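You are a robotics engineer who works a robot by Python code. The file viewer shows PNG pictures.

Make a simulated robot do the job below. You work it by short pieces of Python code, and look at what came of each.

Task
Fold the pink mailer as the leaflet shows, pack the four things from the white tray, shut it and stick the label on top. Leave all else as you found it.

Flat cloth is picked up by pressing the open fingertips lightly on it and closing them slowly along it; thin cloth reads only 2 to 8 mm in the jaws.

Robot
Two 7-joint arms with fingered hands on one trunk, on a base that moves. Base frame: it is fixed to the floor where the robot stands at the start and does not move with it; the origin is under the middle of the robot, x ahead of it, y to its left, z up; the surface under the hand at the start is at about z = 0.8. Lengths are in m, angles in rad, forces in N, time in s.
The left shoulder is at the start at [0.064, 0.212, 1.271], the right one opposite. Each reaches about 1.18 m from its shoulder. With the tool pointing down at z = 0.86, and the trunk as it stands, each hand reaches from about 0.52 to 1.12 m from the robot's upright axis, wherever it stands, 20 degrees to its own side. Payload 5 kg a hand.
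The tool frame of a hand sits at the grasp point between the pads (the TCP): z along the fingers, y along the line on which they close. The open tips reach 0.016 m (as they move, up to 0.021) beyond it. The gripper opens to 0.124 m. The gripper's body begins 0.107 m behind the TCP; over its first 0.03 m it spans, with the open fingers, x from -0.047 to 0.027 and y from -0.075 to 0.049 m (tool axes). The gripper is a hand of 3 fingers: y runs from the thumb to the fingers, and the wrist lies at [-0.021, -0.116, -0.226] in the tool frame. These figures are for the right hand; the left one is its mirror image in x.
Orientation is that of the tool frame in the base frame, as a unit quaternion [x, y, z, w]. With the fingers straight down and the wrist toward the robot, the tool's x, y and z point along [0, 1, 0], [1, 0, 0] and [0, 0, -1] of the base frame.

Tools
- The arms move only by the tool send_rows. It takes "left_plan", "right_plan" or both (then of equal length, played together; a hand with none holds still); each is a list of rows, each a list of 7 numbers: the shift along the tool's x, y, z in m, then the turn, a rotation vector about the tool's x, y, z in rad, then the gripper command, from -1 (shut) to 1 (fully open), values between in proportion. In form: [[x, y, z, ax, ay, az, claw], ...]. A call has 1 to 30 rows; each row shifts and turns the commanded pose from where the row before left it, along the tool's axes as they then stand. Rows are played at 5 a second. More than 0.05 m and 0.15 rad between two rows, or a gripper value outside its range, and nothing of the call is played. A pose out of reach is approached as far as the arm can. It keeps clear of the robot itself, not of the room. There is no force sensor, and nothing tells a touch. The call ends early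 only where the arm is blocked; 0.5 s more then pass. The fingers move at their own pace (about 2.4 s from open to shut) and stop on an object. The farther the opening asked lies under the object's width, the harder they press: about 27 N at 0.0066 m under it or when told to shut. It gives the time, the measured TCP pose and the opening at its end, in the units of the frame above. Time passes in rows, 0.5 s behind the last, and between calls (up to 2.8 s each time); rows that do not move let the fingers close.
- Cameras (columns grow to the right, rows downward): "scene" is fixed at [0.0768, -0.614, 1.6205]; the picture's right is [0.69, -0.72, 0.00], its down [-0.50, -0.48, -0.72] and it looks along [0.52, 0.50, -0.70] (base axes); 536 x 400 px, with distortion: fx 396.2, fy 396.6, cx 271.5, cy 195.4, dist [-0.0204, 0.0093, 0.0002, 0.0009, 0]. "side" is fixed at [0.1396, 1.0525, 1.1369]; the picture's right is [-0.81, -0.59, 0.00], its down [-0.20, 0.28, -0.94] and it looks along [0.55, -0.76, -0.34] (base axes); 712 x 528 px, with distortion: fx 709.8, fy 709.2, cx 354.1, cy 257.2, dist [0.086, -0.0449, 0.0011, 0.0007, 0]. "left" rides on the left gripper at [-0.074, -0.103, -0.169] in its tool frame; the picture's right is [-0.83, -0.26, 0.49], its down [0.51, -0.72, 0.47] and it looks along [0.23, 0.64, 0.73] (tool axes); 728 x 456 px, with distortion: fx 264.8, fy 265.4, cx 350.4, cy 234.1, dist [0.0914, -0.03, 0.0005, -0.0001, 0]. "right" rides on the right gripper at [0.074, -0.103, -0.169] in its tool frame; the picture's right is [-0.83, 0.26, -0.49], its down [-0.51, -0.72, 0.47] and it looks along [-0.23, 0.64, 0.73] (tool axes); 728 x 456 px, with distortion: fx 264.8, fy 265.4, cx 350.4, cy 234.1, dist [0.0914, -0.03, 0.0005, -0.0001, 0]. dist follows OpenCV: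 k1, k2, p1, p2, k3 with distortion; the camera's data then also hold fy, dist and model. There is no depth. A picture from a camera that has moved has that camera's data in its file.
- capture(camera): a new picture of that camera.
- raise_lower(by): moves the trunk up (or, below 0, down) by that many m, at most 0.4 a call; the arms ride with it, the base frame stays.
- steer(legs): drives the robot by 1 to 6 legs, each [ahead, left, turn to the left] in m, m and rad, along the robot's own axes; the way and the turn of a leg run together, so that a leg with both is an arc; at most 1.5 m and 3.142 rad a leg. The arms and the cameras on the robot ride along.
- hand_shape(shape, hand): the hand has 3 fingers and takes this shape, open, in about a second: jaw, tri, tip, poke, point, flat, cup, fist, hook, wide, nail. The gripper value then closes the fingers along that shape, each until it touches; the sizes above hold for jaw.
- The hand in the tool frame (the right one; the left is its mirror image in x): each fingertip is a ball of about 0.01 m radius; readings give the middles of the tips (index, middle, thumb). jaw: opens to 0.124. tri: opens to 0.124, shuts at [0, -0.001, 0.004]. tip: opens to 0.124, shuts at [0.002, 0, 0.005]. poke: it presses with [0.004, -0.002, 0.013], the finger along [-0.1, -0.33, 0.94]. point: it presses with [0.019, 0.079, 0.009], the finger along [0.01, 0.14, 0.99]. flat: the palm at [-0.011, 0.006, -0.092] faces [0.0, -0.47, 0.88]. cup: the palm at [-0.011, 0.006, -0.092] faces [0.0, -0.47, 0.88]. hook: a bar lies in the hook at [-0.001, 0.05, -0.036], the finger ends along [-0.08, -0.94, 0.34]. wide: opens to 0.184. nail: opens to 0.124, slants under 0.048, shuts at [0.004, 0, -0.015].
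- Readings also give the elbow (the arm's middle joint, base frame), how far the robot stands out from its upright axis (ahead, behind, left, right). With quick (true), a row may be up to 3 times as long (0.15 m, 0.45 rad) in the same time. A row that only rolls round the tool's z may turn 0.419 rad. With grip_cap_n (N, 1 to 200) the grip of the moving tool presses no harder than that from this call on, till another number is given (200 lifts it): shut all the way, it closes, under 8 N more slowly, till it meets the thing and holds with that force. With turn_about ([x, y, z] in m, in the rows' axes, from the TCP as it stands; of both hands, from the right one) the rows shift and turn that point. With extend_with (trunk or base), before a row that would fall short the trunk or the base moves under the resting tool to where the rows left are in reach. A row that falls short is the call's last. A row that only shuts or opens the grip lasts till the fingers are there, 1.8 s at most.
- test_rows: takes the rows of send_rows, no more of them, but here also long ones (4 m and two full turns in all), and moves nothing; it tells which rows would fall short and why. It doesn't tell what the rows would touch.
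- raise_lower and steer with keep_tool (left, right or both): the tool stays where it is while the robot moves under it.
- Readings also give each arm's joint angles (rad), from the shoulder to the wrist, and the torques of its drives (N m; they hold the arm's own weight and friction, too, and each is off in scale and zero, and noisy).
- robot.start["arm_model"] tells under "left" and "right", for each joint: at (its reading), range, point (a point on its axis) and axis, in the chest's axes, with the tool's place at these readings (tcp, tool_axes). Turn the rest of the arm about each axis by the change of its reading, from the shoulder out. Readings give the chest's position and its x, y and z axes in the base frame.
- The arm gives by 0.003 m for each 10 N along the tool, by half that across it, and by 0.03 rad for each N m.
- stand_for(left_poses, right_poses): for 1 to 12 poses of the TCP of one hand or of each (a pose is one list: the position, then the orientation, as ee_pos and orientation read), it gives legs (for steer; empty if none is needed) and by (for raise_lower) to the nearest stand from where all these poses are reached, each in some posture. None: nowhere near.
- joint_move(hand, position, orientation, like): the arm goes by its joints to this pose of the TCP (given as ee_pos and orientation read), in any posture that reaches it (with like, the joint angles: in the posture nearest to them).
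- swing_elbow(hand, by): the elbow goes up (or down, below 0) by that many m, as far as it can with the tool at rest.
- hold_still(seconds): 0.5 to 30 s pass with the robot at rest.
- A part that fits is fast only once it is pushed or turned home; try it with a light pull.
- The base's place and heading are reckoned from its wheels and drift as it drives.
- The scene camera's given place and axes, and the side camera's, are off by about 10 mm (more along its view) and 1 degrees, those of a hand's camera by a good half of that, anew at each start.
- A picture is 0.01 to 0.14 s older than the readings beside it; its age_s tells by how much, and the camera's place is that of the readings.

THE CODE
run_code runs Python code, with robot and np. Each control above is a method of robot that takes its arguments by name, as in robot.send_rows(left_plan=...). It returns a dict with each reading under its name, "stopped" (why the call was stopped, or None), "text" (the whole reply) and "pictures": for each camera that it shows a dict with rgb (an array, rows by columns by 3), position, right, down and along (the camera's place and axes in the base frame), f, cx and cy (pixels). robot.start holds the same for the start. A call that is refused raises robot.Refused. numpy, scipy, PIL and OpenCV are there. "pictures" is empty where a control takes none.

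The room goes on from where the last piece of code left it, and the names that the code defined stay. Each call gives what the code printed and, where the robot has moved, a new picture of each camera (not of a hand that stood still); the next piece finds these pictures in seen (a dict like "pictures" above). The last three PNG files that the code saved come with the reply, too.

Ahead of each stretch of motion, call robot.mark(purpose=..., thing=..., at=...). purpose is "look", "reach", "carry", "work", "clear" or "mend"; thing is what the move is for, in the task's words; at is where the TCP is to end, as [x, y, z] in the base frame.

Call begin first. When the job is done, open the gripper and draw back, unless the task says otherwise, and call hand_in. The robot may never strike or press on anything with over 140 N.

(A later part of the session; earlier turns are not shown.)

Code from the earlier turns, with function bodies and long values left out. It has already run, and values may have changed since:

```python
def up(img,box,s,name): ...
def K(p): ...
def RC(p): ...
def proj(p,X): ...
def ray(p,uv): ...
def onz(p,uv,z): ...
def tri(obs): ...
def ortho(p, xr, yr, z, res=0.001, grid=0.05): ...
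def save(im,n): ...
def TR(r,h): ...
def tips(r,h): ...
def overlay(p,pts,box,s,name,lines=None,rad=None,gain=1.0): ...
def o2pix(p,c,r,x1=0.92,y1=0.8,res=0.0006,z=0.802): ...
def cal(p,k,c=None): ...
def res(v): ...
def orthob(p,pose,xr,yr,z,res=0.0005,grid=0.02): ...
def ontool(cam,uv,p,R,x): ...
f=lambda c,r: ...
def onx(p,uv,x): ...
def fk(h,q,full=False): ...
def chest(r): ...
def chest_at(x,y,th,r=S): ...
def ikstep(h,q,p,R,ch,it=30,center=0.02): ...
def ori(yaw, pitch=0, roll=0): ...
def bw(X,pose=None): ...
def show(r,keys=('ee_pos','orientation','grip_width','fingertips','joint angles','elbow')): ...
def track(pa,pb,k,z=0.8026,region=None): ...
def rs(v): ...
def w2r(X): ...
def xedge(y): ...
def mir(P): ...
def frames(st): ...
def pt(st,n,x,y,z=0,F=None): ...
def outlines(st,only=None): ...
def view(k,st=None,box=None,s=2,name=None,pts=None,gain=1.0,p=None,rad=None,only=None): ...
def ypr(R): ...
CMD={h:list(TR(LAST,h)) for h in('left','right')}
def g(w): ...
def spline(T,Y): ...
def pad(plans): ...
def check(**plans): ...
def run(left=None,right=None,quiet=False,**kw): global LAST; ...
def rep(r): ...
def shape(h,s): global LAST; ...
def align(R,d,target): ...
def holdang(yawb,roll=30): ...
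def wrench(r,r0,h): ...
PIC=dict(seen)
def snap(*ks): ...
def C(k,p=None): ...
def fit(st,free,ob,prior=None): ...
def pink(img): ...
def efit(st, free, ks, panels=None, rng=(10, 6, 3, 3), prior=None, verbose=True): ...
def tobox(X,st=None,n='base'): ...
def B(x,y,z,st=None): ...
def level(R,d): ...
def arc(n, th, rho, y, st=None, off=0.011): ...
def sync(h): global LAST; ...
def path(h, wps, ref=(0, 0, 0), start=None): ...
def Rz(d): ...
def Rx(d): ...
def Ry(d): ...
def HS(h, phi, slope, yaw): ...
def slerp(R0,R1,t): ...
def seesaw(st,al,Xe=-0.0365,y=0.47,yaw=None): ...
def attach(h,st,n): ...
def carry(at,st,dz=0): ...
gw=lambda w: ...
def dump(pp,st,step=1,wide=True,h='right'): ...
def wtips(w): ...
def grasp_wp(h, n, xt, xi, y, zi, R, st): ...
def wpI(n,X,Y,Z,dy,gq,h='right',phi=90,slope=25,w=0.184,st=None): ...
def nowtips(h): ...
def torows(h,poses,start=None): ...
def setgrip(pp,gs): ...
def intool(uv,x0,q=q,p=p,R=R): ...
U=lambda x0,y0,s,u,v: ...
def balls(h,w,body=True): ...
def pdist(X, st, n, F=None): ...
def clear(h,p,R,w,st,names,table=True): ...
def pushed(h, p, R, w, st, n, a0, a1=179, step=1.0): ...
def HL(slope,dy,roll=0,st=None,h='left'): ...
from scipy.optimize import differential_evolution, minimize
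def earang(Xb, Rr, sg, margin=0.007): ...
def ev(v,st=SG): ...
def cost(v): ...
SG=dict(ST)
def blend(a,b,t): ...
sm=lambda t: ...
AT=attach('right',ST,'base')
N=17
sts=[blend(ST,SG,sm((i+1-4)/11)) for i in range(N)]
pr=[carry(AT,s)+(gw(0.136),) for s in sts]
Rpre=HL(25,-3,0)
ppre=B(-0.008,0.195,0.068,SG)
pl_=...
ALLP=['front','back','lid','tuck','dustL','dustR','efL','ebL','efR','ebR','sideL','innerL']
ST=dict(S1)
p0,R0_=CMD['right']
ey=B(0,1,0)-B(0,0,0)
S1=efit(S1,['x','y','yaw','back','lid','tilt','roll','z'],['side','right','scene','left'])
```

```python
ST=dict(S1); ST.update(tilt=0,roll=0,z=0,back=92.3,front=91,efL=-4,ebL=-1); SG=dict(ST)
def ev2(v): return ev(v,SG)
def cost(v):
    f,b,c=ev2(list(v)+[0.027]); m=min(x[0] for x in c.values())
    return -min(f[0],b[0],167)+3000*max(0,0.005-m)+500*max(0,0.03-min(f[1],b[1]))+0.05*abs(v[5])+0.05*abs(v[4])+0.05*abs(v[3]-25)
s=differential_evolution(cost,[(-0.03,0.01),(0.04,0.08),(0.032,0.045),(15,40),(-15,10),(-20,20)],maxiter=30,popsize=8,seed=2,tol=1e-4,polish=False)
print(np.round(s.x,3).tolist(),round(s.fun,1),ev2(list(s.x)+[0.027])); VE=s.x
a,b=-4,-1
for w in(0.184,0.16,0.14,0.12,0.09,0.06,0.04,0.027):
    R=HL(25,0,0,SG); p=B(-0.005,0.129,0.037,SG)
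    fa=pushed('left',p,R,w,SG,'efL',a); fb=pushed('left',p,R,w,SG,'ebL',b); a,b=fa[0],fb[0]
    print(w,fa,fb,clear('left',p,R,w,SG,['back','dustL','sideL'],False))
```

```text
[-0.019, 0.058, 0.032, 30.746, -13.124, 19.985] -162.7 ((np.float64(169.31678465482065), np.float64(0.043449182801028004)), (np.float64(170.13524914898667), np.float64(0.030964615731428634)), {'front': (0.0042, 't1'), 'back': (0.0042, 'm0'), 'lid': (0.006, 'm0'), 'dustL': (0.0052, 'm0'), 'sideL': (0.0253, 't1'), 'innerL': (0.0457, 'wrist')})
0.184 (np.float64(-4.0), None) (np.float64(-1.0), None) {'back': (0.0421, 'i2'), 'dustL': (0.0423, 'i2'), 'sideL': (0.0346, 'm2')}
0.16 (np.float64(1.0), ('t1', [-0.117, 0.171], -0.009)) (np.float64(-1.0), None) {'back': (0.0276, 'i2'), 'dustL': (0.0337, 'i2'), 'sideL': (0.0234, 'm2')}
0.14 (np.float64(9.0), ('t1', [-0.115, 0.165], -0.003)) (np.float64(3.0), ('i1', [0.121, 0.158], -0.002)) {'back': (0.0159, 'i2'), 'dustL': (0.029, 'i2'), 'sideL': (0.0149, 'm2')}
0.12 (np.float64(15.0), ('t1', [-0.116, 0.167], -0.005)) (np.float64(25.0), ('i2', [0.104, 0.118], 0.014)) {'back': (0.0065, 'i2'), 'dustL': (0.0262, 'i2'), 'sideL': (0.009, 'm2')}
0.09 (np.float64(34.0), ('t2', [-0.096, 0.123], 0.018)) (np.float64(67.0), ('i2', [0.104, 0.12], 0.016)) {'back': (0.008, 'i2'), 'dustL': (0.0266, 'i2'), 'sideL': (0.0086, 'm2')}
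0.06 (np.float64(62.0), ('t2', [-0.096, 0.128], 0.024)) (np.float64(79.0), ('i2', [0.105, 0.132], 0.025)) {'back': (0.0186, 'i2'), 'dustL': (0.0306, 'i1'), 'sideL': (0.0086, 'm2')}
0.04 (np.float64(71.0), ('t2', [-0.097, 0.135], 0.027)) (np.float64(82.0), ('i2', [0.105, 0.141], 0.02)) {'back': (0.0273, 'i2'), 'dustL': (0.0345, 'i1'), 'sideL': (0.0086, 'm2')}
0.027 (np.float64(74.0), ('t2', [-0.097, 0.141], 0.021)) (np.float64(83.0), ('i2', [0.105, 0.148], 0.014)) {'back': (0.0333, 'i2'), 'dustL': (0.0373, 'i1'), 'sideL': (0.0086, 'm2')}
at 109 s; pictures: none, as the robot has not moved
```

```python
RA=HL(25,1,0,SG); pA=B(-0.005,0.137,0.037,SG)
pl_=path('left',[(2,B(-0.009,0.162,0.050,SG),HL(25,1,0,SG),1),(3,pA,RA,1)])
for p,R,gq in pl_: print(np.round(tobox(p,SG),3),clear('left',p,R,0.184,SG,['efL','ebL','dustL'],False))
pl_=setgrip(pl_,[1,1,1,1,gw(0.027)])+[(pA,RA,gw(0.027))]*9
robot.mark(purpose='work',thing='pink mailer: left ears',at=[float(v) for v in pA])
r=run(left=pl_)
snap()
S1=efit(ST,['x','y','yaw','back','lid'],['side','right','scene','left'])
print(np.round(tobox(nowtips('right'),S1),3),np.round(tobox(nowtips('left'),S1),3))
S1.update(efL=64,ebL=72)
view('right',S1,box=(60,150,460,456),s=3,name='v_r.png'); view('left',S1,box=(200,130,600,456),s=3,name='v_l.png');
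```

```text
[-0.015  0.166  0.059] {'efL': (0.037, 't1'), 'ebL': (0.0277, 'i2'), 'dustL': (0.0454, 'i2')}
[-0.009  0.162  0.049] {'efL': (0.0278, 't1'), 'ebL': (0.026, 'i2'), 'dustL': (0.0503, 'i2')}
[-0.007  0.154  0.044] {'efL': (0.02, 't1'), 'ebL': (0.0236, 'i2'), 'dustL': (0.0501, 'i2')}
[-0.006  0.143  0.039] {'efL': (0.0128, 't1'), 'ebL': (0.0215, 'i2'), 'dustL': (0.0482, 'i2')}
[-0.005  0.137  0.036] {'efL': (0.0083, 't1'), 'ebL': (0.0202, 'i1'), 'dustL': (0.0469, 'i2')}
t 112.0 chest [-0.134, 0.3469, 1.2799]
left wide pos [0.4756 0.534  0.837 ] ypr [ -4.7   0.1 -65.2] dev mm [ 1.6  2.4 -0.5] deg [-0.15 -0.01  0.13] w 0.0951
   tips [[-0.0083, 0.0595, 0.0061], [0.0146, 0.0518, 0.0051], [-0.0002, -0.0355, 0.0056]] world [[0.5342, 0.5201, 0.842], [0.5274, 0.5313, 0.8216], [0.4398, 0.5318, 0.8348]]
   q [0.468, 0.522, -0.037, 1.768, 1.525, -0.974, 0.241] tau [20.93, 21.35, 9.36, 15.55, 1.57, 1.2, -0.05] elbow [-0.063, 0.7975, 0.8564]
right wide pos [0.4587 0.3002 0.835 ] ypr [-7.6  1.  65. ] dev mm [ 1.   2.5 -0.8] deg [-0.11 -0.42 -0.17] w 0.1242
   tips [[0.0076, 0.073, 0.0026], [-0.0157, 0.0677, 0.0049], [0.0008, -0.0753, 0.0009]] world [[0.5317, 0.2949, 0.8413], [0.5254, 0.2879, 0.8192], [0.3844, 0.3125, 0.8348]]
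   q [0.66, 0.817, -0.747, 1.993, 0.517, -0.34, 1.536] tau [19.25, 10.27, 7.37, 13.74, 0.09, 2.08, -0.63] elbow [-0.0128, -0.1972, 0.9404]
{'x': 0.4739, 'y': 0.3956, 'yaw': -10.3768, 'back': 92.3541, 'lid': -0.1168} n 908 med 0.97 {'si:base': 36, 'si:front': 36, 'si:lid': 3, 'si:tuck': 46, 'si:ebL': 1, 'si:efL': 4, 'si:dustL': 28, 'si:sideL': 5, 'si:innerL': 6, 'si:ebR': 7, 'si:efR': 10, 'si:dustR': 29, 'si:sideR': 12, 'si:innerR': 18, 'ri:base': 26, 'ri:front': 28, 'ri:back': 8, 'ri:lid': 4, 'ri:tuck': 16, 'ri:ebL': 3, 'ri:efL': 8, 'ri:dustL': 31, 'ri:sideL': 7, 'ri:innerL': 11, 'ri:ebR': 8, 'ri:dustR': 28, 'ri:sideR': 12, 'ri:spineR': 1, 'ri:innerR': 8, 'sc:base': 17, 'sc:front': 23, 'sc:back': 4, 'sc:lid': 16, 'sc:tuck': 35, 'sc:ebL': 3, 'sc:efL': 22, 'sc:dustL': 20, 'sc:sideL': 12, 'sc:spineL': 1, 'sc:innerL': 35, 'sc:ebR': 4, 'sc:efR': 1, 'sc:dustR': 31, 'sc:sideR': 5, 'sc:spineR': 1, 'sc:innerR': 26, 'le:base': 34, 'le:front': 37, 'le:lid': 3, 'le:tuck': 41, 'le:ebL': 1, 'le:dustL': 29, 'le:sideL': 2, 'le:spineL': 1, 'le:innerL': 7, 'le:ebR': 8, 'le:efR': 11, 'le:dustR': 28, 'le:sideR': 9, 'le:innerR': 1}
[[ 0.074 -0.091  0.041]
 [ 0.069 -0.099  0.019]
 [-0.073 -0.1    0.034]] [[ 0.027  0.129  0.04 ]
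 [ 0.022  0.142  0.021]
 [-0.061  0.127  0.034]]
at 112 s; pictures: scene, left, side, v_r.png, v_l.png
```

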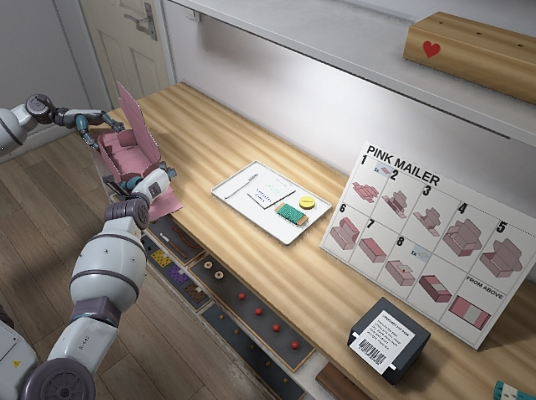

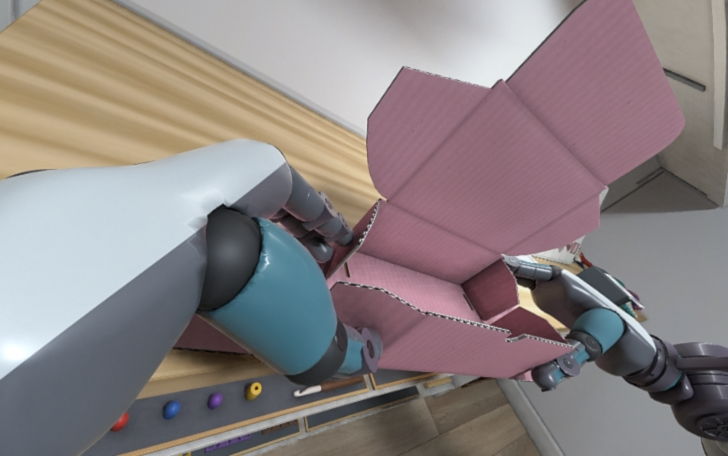

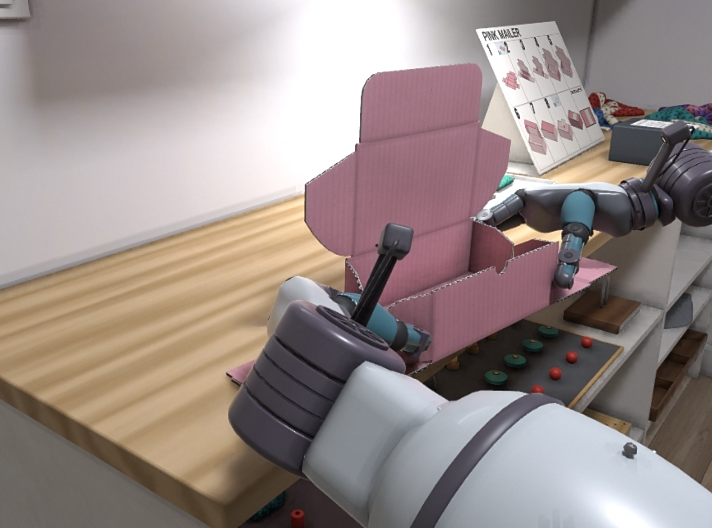

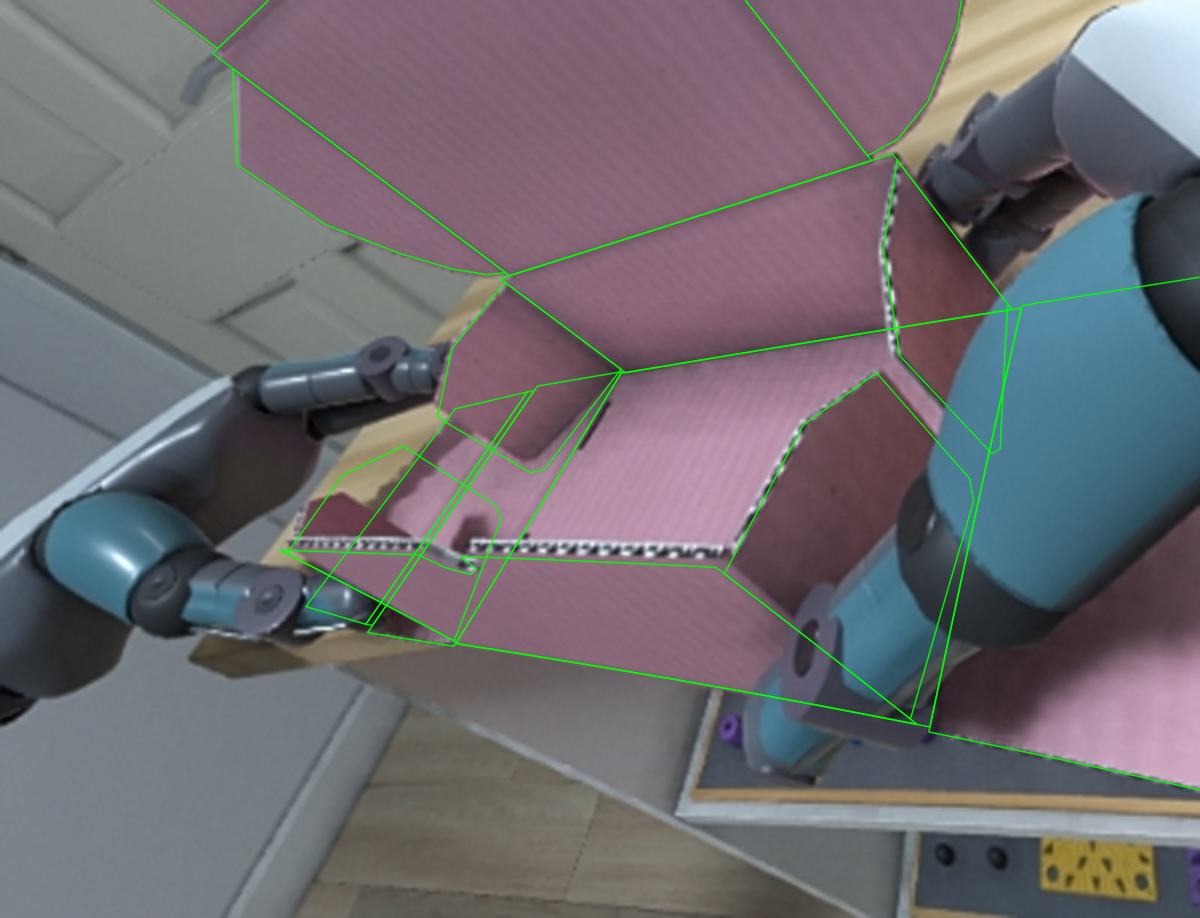

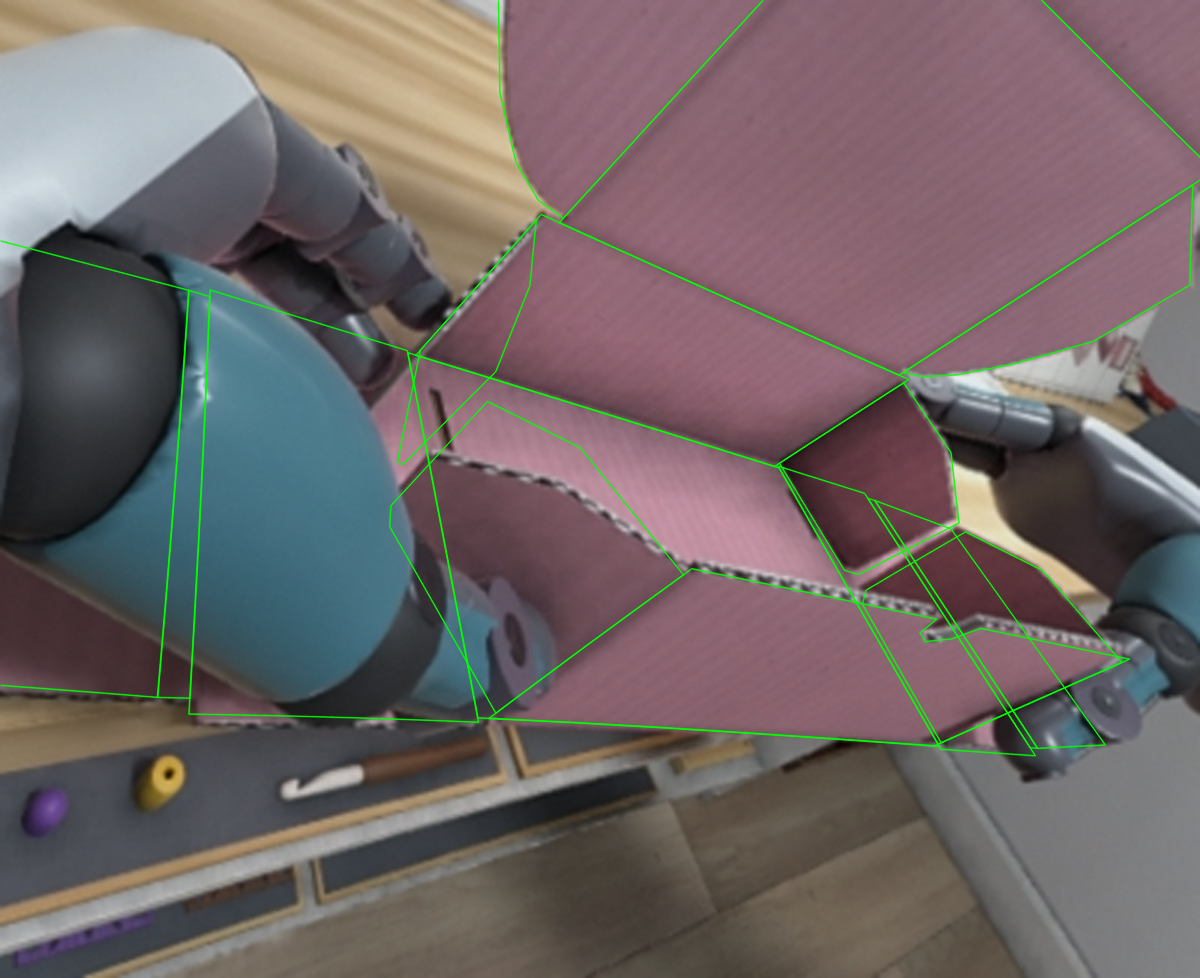

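```python
SN=dict(S1)
SG=dict(ST); G=B(0,-0.095,0,SN); yw=-0.5
SG.update(yaw=yw,x=0.465,y=G[1]+0.095)
AT=attach('right',ST,'base')   # hold as it was before the swing
pR,RR=carry(AT,SG); print(np.round(pR-CMD['right'][0],4),SG)
RA=HL(25,0,0,SG); pA=B(-0.004,0.134,0.037,SG)
pl_=path('left',[(7,pA,RA,gw(0.027))]); pr=path('right',[(7,pR,RR,None)])
pl_+= [pl_[-1]]*3
robot.mark(purpose='work',thing='pink mailer: left ears',at=[float(v) for v in pA])
r=run(left=pl_,right=pr)
snap()
S1=efit(SG,['x','y','yaw','back','lid'],['side','right','scene','left'])
print(np.round(tobox(nowtips('right'),S1),3),np.round(tobox(nowtips('left'),S1),3))
S1.update(efL=64,ebL=72)
view('right',S1,box=(60,150,460,456),s=3,name='v_r.png'); view('left',S1,box=(200,130,600,456),s=3,name='v_l.png');
```

```text
[0.009  0.0021 0.    ] {'x': 0.465, 'y': np.float64(0.39717876110447614), 'yaw': -0.5, 'front': 91, 'back': 92.3, 'ebR': 82.04763695296424, 'lid': 0.3337758715394815, 'efR': 86.35272930124506, 'efL': -4, 'ebL': -1, 'tilt': 0, 'z': 0, 'roll': 0}
t 114.8 chest [-0.134, 0.3468, 1.2799]
left wide pos [0.4612 0.5319 0.8368] ypr [ -0.4  -0.4 -65. ] dev mm [-1.   0.7 -0.7] deg [-0.04  0.15 -0.17] w 0.0561
   tips [[-0.0077, 0.0458, 0.0056], [0.0147, 0.0361, 0.004], [0.0015, -0.0312, 0.0025]] world [[0.5069, 0.523, 0.8413], [0.4973, 0.5341, 0.8217], [0.43, 0.5306, 0.8345]]
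   q [0.403, 0.518, -0.016, 1.84, 1.459, -0.911, 0.311] tau [19.56, 22.31, 8.71, 15.78, 1.59, 1.21, -0.05] elbow [-0.0892, 0.7964, 0.8551]
right wide pos [0.4665 0.2999 0.8352] ypr [-3.   0.4 65. ] dev mm [-0.2  0.1 -0.6] deg [ 0.04 -0.16 -0.32] w 0.1229
   tips [[0.0091, 0.0732, 0.0032], [-0.016, 0.0663, 0.0042], [0.0002, -0.0768, 0.0015]] world [[0.54, 0.3023, 0.8423], [0.5326, 0.2931, 0.8191], [0.3899, 0.3059, 0.8345]]
   q [0.836, 0.887, -0.939, 1.936, 0.688, -0.237, 1.459] tau [22.79, 10.38, 10.38, 12.46, 0.07, 2.53, -0.62] elbow [0.0303, -0.2176, 0.9823]
{'x': 0.4766, 'y': 0.398, 'yaw': -7.8757, 'back': 93.2629, 'lid': -1.7521} n 930 med 0.97 {'si:base': 34, 'si:front': 35, 'si:lid': 4, 'si:tuck': 47, 'si:ebL': 1, 'si:dustL': 28, 'si:sideL': 1, 'si:spineL': 1, 'si:innerL': 21, 'si:ebR': 7, 'si:efR': 10, 'si:dustR': 28, 'si:sideR': 12, 'si:spineR': 1, 'si:innerR': 17, 'ri:base': 27, 'ri:front': 30, 'ri:back': 7, 'ri:lid': 2, 'ri:tuck': 33, 'ri:ebL': 6, 'ri:efL': 10, 'ri:dustL': 30, 'ri:sideL': 12, 'ri:innerL': 11, 'ri:ebR': 5, 'ri:dustR': 28, 'ri:sideR': 12, 'ri:spineR': 1, 'ri:innerR': 6, 'sc:base': 27, 'sc:front': 31, 'sc:back': 4, 'sc:lid': 11, 'sc:tuck': 36, 'sc:ebL': 2, 'sc:efL': 21, 'sc:dustL': 20, 'sc:sideL': 12, 'sc:spineL': 2, 'sc:innerL': 31, 'sc:ebR': 5, 'sc:dustR': 28, 'sc:sideR': 7, 'sc:spineR': 1, 'sc:innerR': 22, 'le:base': 32, 'le:front': 35, 'le:lid': 4, 'le:tuck': 38, 'le:dustL': 29, 'le:innerL': 3, 'le:ebR': 8, 'le:efR': 11, 'le:dustR': 30, 'le:sideR': 9, 'le:innerR': 4}
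[[ 0.076 -0.086  0.042]
 [ 0.071 -0.096  0.019]
 [-0.072 -0.104  0.034]] [[ 0.014  0.129  0.041]
 [ 0.003  0.138  0.021]
 [-0.063  0.125  0.034]]
at 115 s; pictures: scene, right, left, side, v_r.png, v_l.png
```

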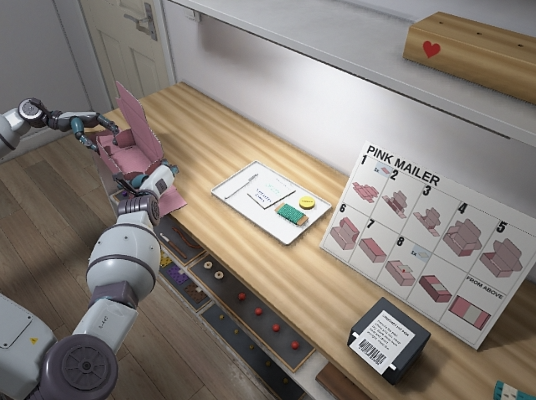

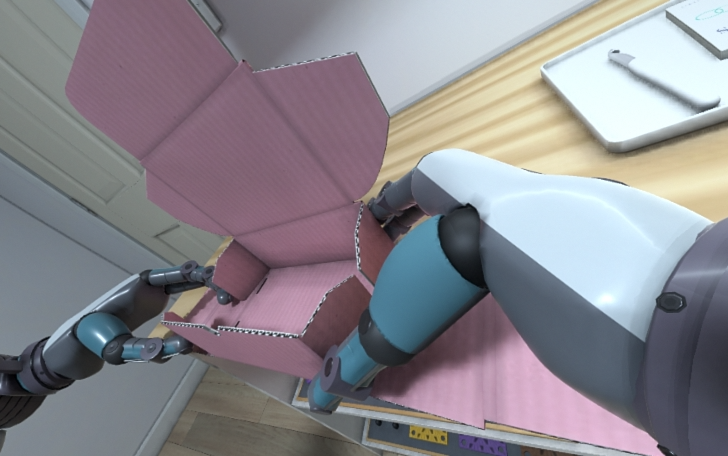

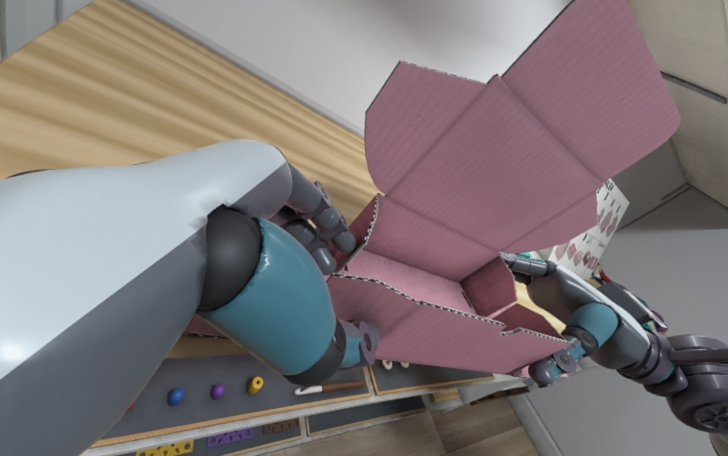

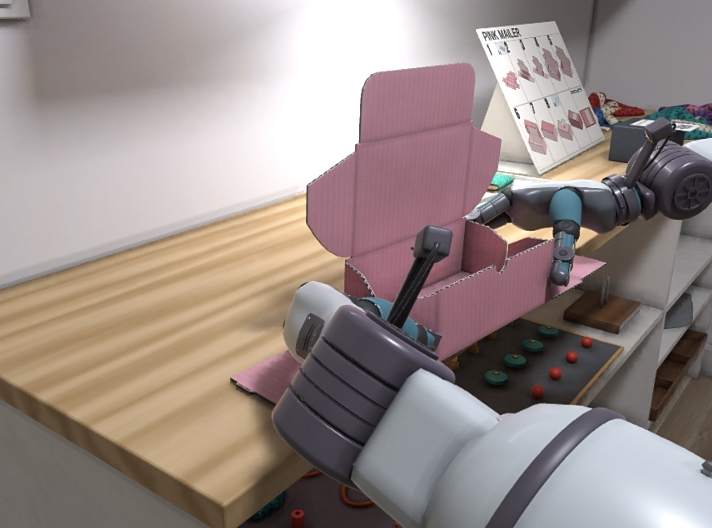

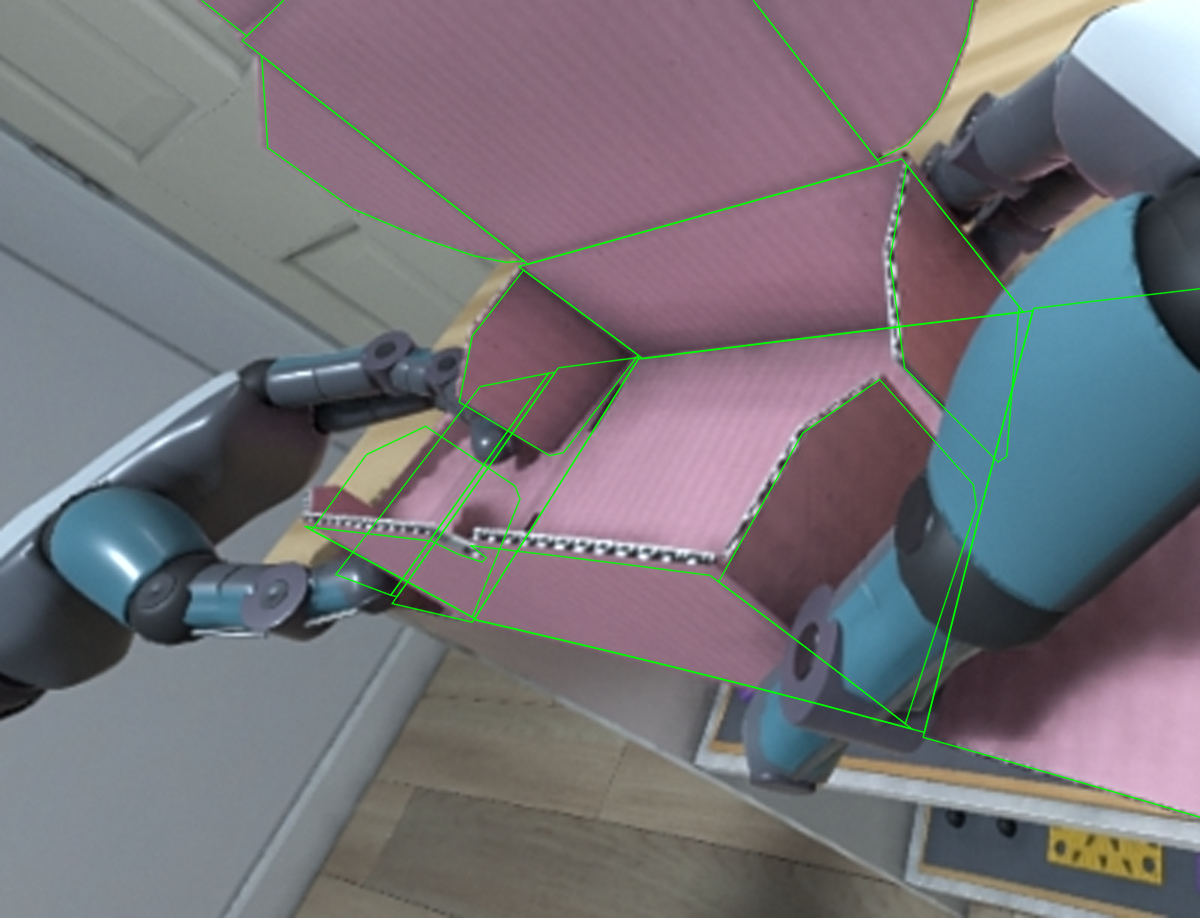

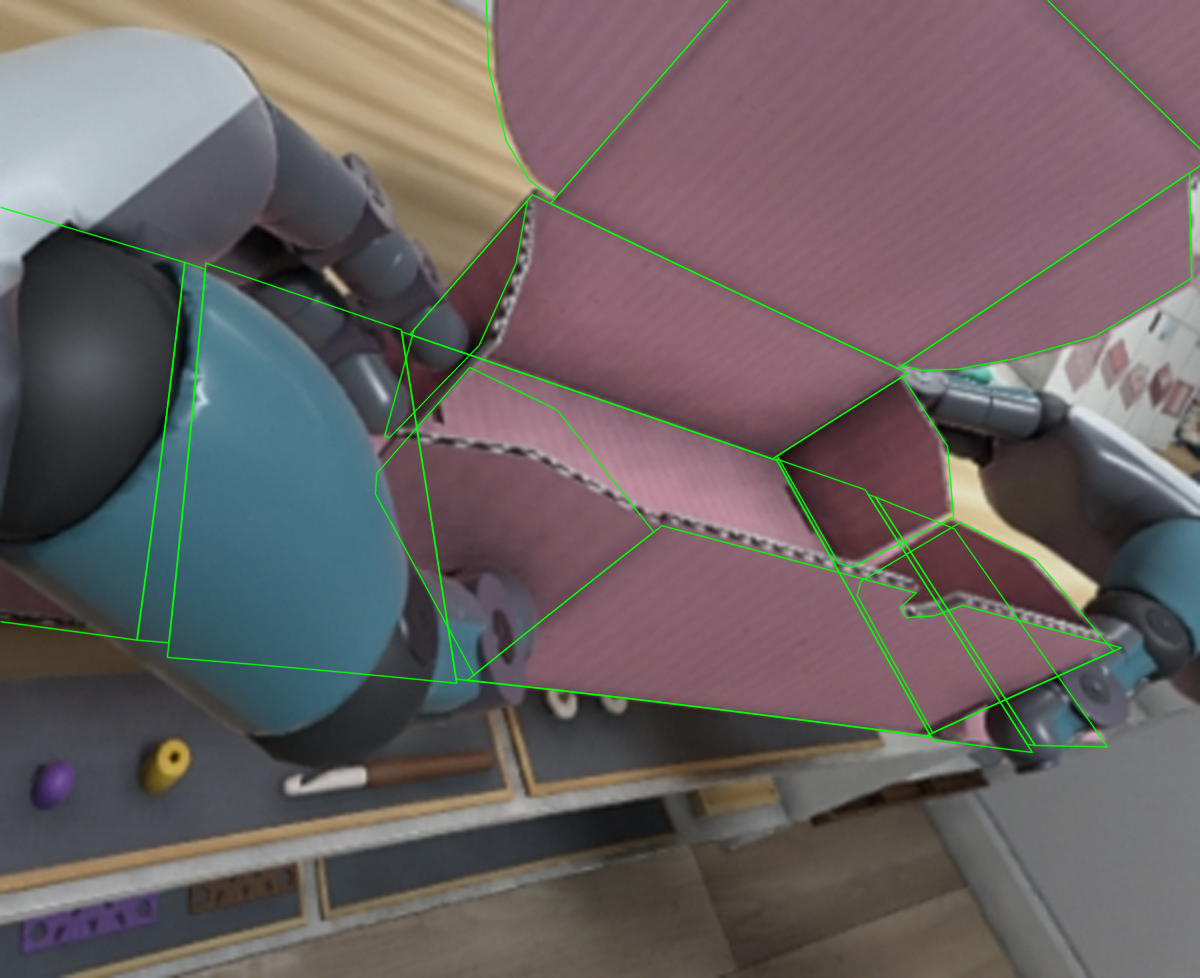

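```python
ST=dict(S1); ST.update(front=92.5,back=93,lid=-1,efL=28,ebL=72); SG=dict(ST)
for w,X,Y,dy in[(0.095,-0.005,0.140,-12),(0.07,-0.004,0.138,-12),(0.04,-0.003,0.135,-10),(0.027,-0.003,0.132,-10)]:
    R=HL(25,dy,0,SG); p=B(X,Y,0.037,SG)
    print(w,np.round(tobox(p+(wtips(w)*[-1,1,1])@R.T,SG),3).tolist(),pushed('left',p,R,w,SG,'efL',-4),pushed('left',p,R,w,SG,'ebL',20),clear('left',p,R,w,SG,['back','dustL','sideL','innerL']))
up(PIC['left']['rgb'],(500,300,620,410),8,'v_l.png'); up(PIC['side']['rgb'],(500,190,620,320),8,'v_s.png')
```

```text
0.095 [[0.048, 0.121, 0.043], [0.052, 0.13, 0.02], [-0.062, 0.15, 0.035]] (np.float64(15.0), ('t2', [-0.105, 0.165], -0.003)) (np.float64(69.0), ('i2', [0.104, 0.12], 0.015)) {'back': (0.0075, 'i2'), 'dustL': (0.0259, 'i2'), 'sideL': (0.0087, 'm2'), 'innerL': (0.0351, 'm1'), 'table': (0.0104, 'm2')}
0.07 [[0.037, 0.122, 0.043], [0.041, 0.131, 0.02], [-0.049, 0.146, 0.035]] (np.float64(-4.0), None) (np.float64(78.0), ('i2', [0.105, 0.129], 0.024)) {'back': (0.0154, 'i2'), 'dustL': (0.0271, 'i1'), 'sideL': (0.0086, 'm2'), 'innerL': (0.0338, 'm1'), 'table': (0.0104, 'm2')}
0.04 [[0.024, 0.123, 0.043], [0.028, 0.132, 0.02], [-0.033, 0.138, 0.035]] (np.float64(-4.0), None) (np.float64(81.0), ('i2', [0.106, 0.141], 0.02)) {'back': (0.0271, 'i2'), 'dustL': (0.0313, 'i1'), 'sideL': (0.0086, 'm2'), 'innerL': (0.0323, 'm0'), 'table': (0.0104, 'm2')}
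0.027 [[0.018, 0.121, 0.043], [0.021, 0.13, 0.02], [-0.027, 0.134, 0.035]] (np.float64(-4.0), None) (np.float64(85.0), ('i2', [0.106, 0.146], 0.016)) {'back': (0.0313, 'i2'), 'dustL': (0.0321, 'i1'), 'sideL': (0.0086, 'm2'), 'innerL': (0.0329, 'm0'), 'table': (0.0104, 'm2')}
at 115 s; pictures: v_l.png, v_s.png
```

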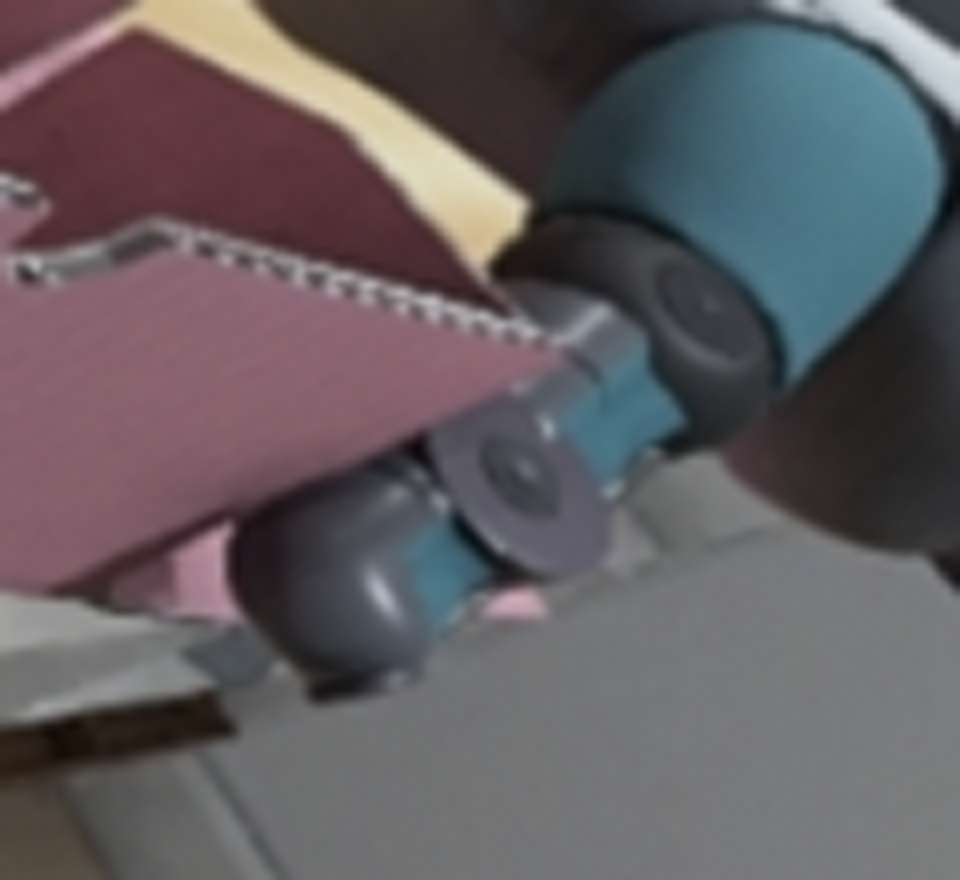

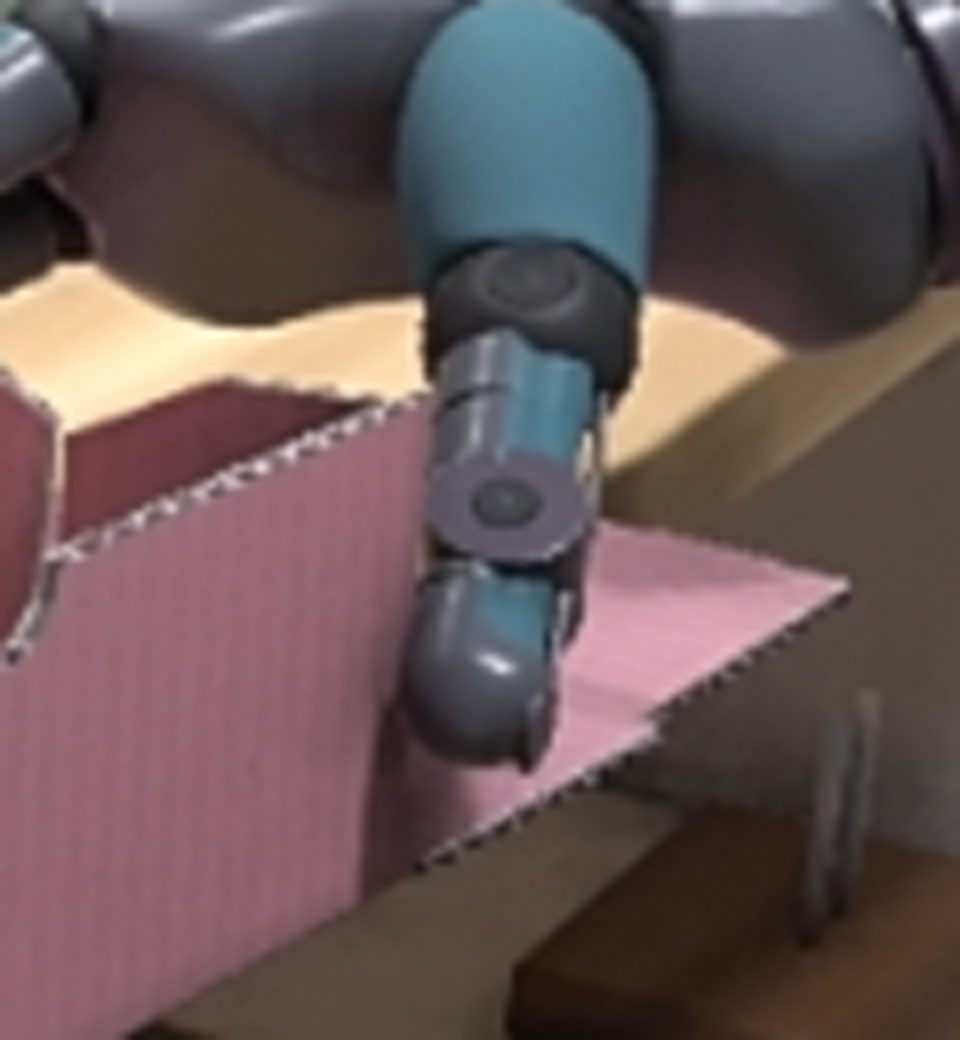

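```python
print(np.round(tobox(CMD['left'][0],SG),3))
pl_=path('left',[(2,B(-0.033,0.138,0.037,SG),HL(25,5,0,SG)),(4,B(-0.014,0.149,0.037,SG),HL(25,-9,0,SG)),(2,B(-0.009,0.141,0.037,SG),HL(25,-12,0,SG)),(8,B(-0.004,0.135,0.037,SG),HL(25,-11,0,SG))])
pl_=setgrip(pl_,[gw(0.105)]*7+[gw(0.036)])
pl_+=[pl_[-1]]*2
robot.mark(purpose='mend',thing='pink mailer: left ears',at=[float(v) for v in pl_[-1][0]])
r=run(left=pl_)
snap()
S1=efit(SG,['x','y','yaw','back','lid'],['side','right','scene','left'],verbose=False); print(S1)
print(np.round(tobox(nowtips('right'),S1),3),np.round(tobox(nowtips('left'),S1),3))
S1.update(efL=60,ebL=78)
view('right',S1,box=(60,150,460,456),s=3,name='v_r.png'); view('left',S1,box=(200,130,600,456),s=3,name='v_l.png');
```

```text
[-0.033  0.13   0.036]
t 119.0 chest [-0.1341, 0.3468, 1.2799]
left wide pos [0.4915 0.5329 0.8362] ypr [-19.    0.4 -65. ] dev mm [ 0.4  0.6 -1.3] deg [-0.04 -0.15  0.16] w 0.0306
   tips [[-0.0077, 0.0333, 0.0055], [0.0161, 0.0123, 0.0039], [0.0, -0.0263, 0.0036]] world [[0.5204, 0.5144, 0.8409], [0.5042, 0.532, 0.82], [0.4655, 0.5382, 0.8346]]
   q [0.642, 0.534, -0.113, 1.569, 1.681, -1.196, 0.051] tau [25.91, 20.99, 9.29, 14.87, 1.96, 0.68, -0.16] elbow [0.0071, 0.8012, 0.8781]
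right wide pos [0.4662 0.2999 0.8355] ypr [-2.8  0.4 65. ] dev mm [-0.5  0.1 -0.3] deg [-0.03 -0.18 -0.15] w 0.1229
   tips [[0.0091, 0.0732, 0.0032], [-0.016, 0.0663, 0.0042], [-0.0014, -0.0772, 0.0021]] world [[0.5396, 0.3026, 0.8426], [0.5323, 0.2933, 0.8194], [0.3892, 0.3055, 0.8331]]
   q [0.845, 0.89, -0.948, 1.934, 0.696, -0.232, 1.456] tau [22.22, 10.43, 10.96, 11.02, 0.09, 2.63, -0.41] elbow [0.0352, -0.2174, 0.9855]
{'x': 0.471247902808961, 'y': 0.39524094878970983, 'yaw': -4.845415701240201, 'front': 92.5, 'back': 92.30528345067819, 'ebR': 82.04763695296424, 'lid': -0.6562153928356514, 'efR': 86.35272930124506, 'efL': 28, 'ebL': 72, 'tilt': 0, 'z': 0, 'roll': 0}
[[ 0.076 -0.087  0.042]
 [ 0.071 -0.097  0.019]
 [-0.073 -0.097  0.033]] [[ 0.037  0.123  0.041]
 [ 0.021  0.139  0.02 ]
 [-0.017  0.143  0.035]]
at 119 s; pictures: scene, left, side, v_r.png, v_l.png
```

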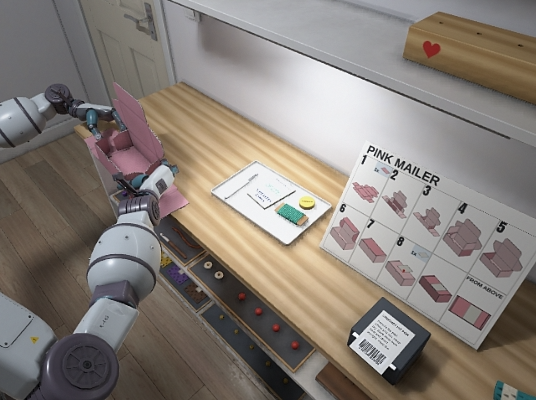

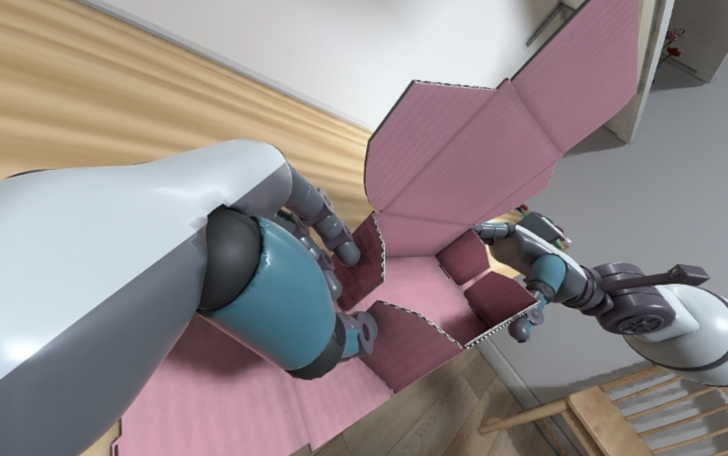

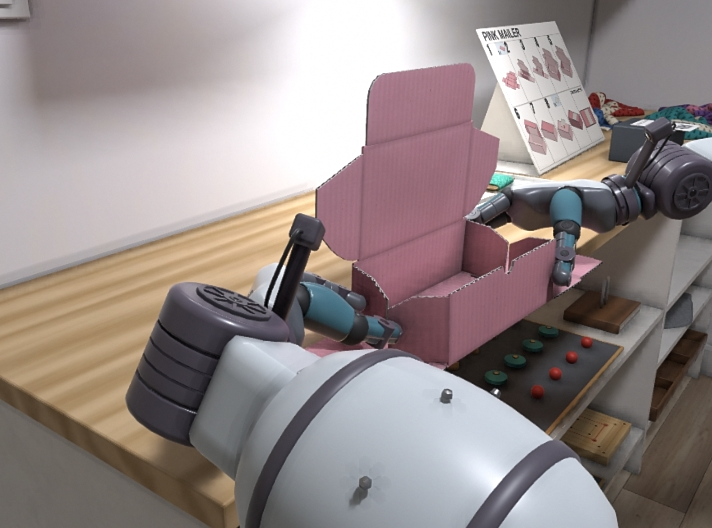

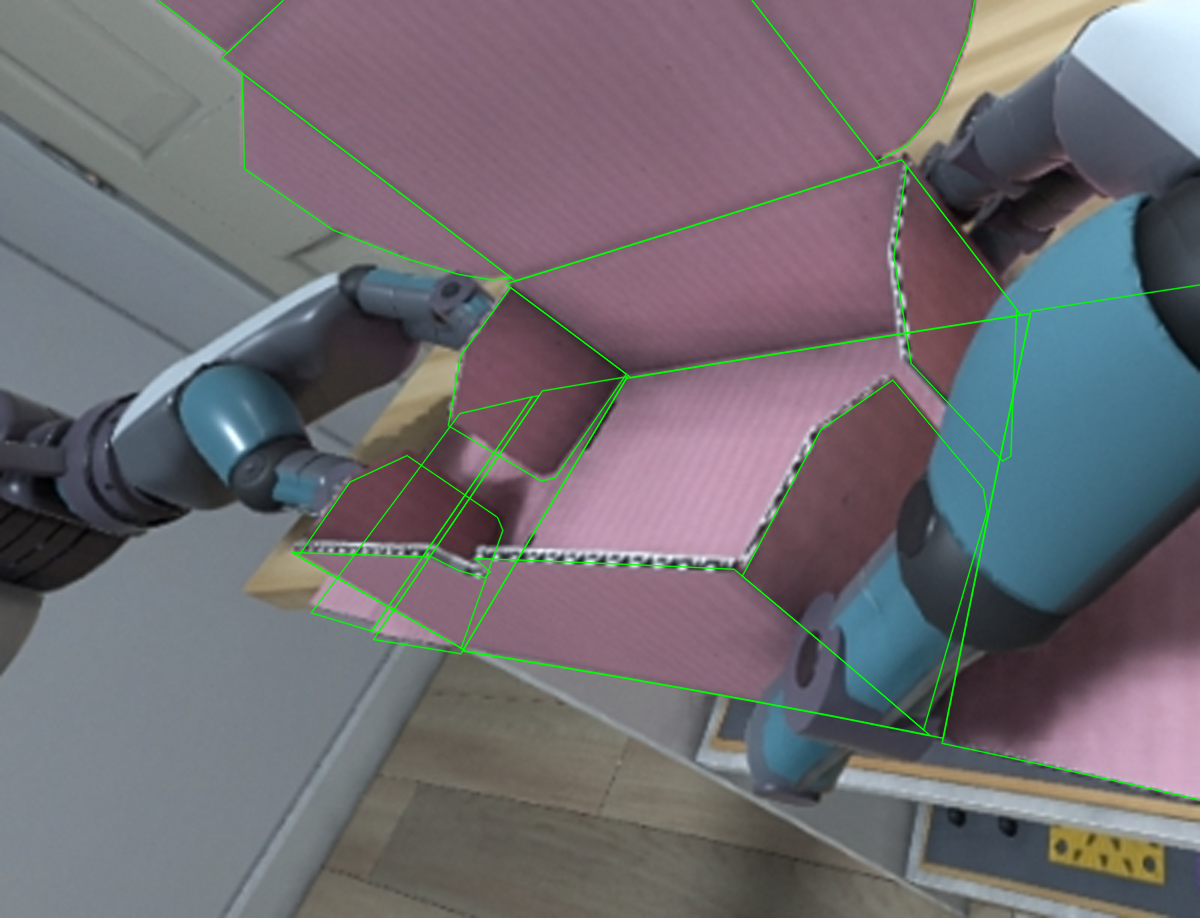

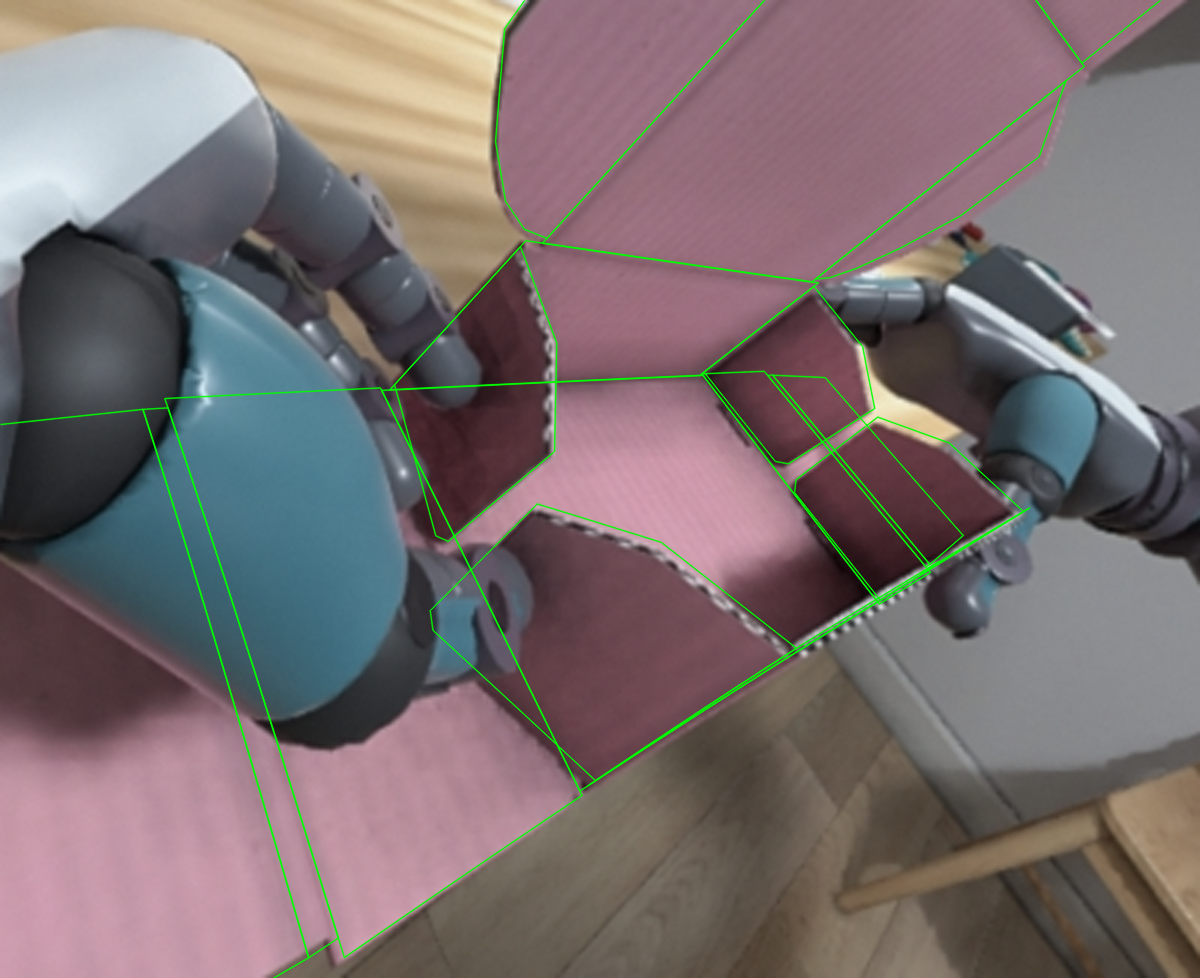

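```python
ST=dict(S1); SG=dict(ST)
def pivot(st,yw,Y=-0.092):
    G=B(0,Y,0,st); s=dict(st); s['yaw']=yw; d=G-B(0,Y,0,s); s['x']+=d[0]; s['y']+=d[1]; return s
SE=pivot(SG,-3.5)
wp=[(3,B(-0.004,0.116,0.037,SG),HL(25,-12,3,SG)),(3,B(-0.008,0.088,0.036,SE),HL(27,-12,11,SE)),(4,B(-0.018,0.060,0.033,SE),HL(30,-13,19,SE))]
pl_=setgrip(path('left',wp),[gw(0.027)])
a,b=60,78
for i,(p,R,gq) in enumerate(pl_):
    s=blend(SG,SE,sm((i-1)/4))
    fa=pushed('left',p,R,0.029,s,'efL',a); fb=pushed('left',p,R,0.029,s,'ebL',b); a,b=fa[0],fb[0]
    print(np.round(tobox(p+(wtips(0.029)*[-1,1,1])@R.T,s),3).tolist(),fa,fb,clear('left',p,R,0.029,s,['front','back','dustL','sideL','base'],False))
check(left=pl_)
```

```text
[[0.026, 0.12, 0.043], [0.03, 0.129, 0.021], [-0.02, 0.137, 0.035]] (np.float64(65.0), ('t2', [-0.098, 0.153], 0.009)) (np.float64(85.0), ('i2', [0.105, 0.139], 0.021)) {'front': (0.039, 't2'), 'back': (0.0242, 'i2'), 'dustL': (0.0272, 'i1'), 'sideL': (0.0089, 'm2'), 'base': (0.0179, 'm2')}
[[0.021, 0.112, 0.043], [0.026, 0.121, 0.021], [-0.024, 0.129, 0.035]] (np.float64(73.0), ('t2', [-0.097, 0.145], 0.017)) (np.float64(98.0), ('i2', [0.106, 0.141], 0.019)) {'front': (0.0305, 't2'), 'back': (0.023, 'm2'), 'dustL': (0.024, 'i1'), 'sideL': (0.0093, 'm2'), 'base': (0.0131, 'm2')}
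[[0.017, 0.103, 0.044], [0.022, 0.112, 0.022], [-0.028, 0.12, 0.034]] (np.float64(85.0), ('t2', [-0.096, 0.137], 0.025)) (np.float64(109.0), ('i2', [0.107, 0.145], 0.017)) {'front': (0.0235, 't2'), 'back': (0.0181, 'm1'), 'dustL': (0.0201, 'i0'), 'sideL': (0.0098, 'm2'), 'base': (0.0103, 'm2')}
[[0.015, 0.094, 0.044], [0.021, 0.103, 0.022], [-0.029, 0.111, 0.033]] (np.float64(102.0), ('t2', [-0.095, 0.133], 0.029)) (np.float64(120.0), ('i2', [0.107, 0.148], 0.014)) {'front': (0.0197, 't2'), 'back': (0.0115, 'm1'), 'dustL': (0.0155, 'i0'), 'sideL': (0.0112, 'm2'), 'base': (0.0105, 'm2')}
[[0.013, 0.084, 0.045], [0.021, 0.092, 0.023], [-0.03, 0.102, 0.032]] (np.float64(120.0), ('t2', [-0.094, 0.132], 0.028)) (np.float64(129.0), ('i2', [0.108, 0.154], 0.008)) {'front': (0.017, 't2'), 'back': (0.0038, 'm1'), 'dustL': (0.0107, 'i0'), 'sideL': (0.0163, 'm2'), 'base': (0.0114, 'm2')}
[[0.011, 0.074, 0.045], [0.019, 0.083, 0.024], [-0.032, 0.093, 0.03]] (np.float64(136.0), ('t2', [-0.092, 0.133], 0.027)) (179, ('m1', [0.108, 0.099], -0.005)) {'front': (0.0138, 't2'), 'back': (-0.0026, 'm1'), 'dustL': (0.007, 'i0'), 'sideL': (0.0219, 't2'), 'base': (0.0122, 'm2')}
code65:35: RuntimeWarning: divide by zero encountered in scalar divide
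  for a in np.arange(a0,a1+1e-9,step*np.sign(a1-a0)):
Traceback (most recent call last):
  File "code75", line 10, in <module>
    fa=pushed('left',p,R,0.029,s,'efL',a); fb=pushed('left',p,R,0.029,s,'ebL',b); a,b=fa[0],fb[0]
                                              ~~~~~~^^^^^^^^^^^^^^^^^^^^^^^^^^^^
  File "code65", line 35, in pushed
    for a in np.arange(a0,a1+1e-9,step*np.sign(a1-a0)):
             ~~~~~~~~~^^^^^^^^^^^^^^^^^^^^^^^^^^^^^^^^
ValueError: Maximum allowed size exceeded
at 119 s; pictures: none, as the robot has not moved
```

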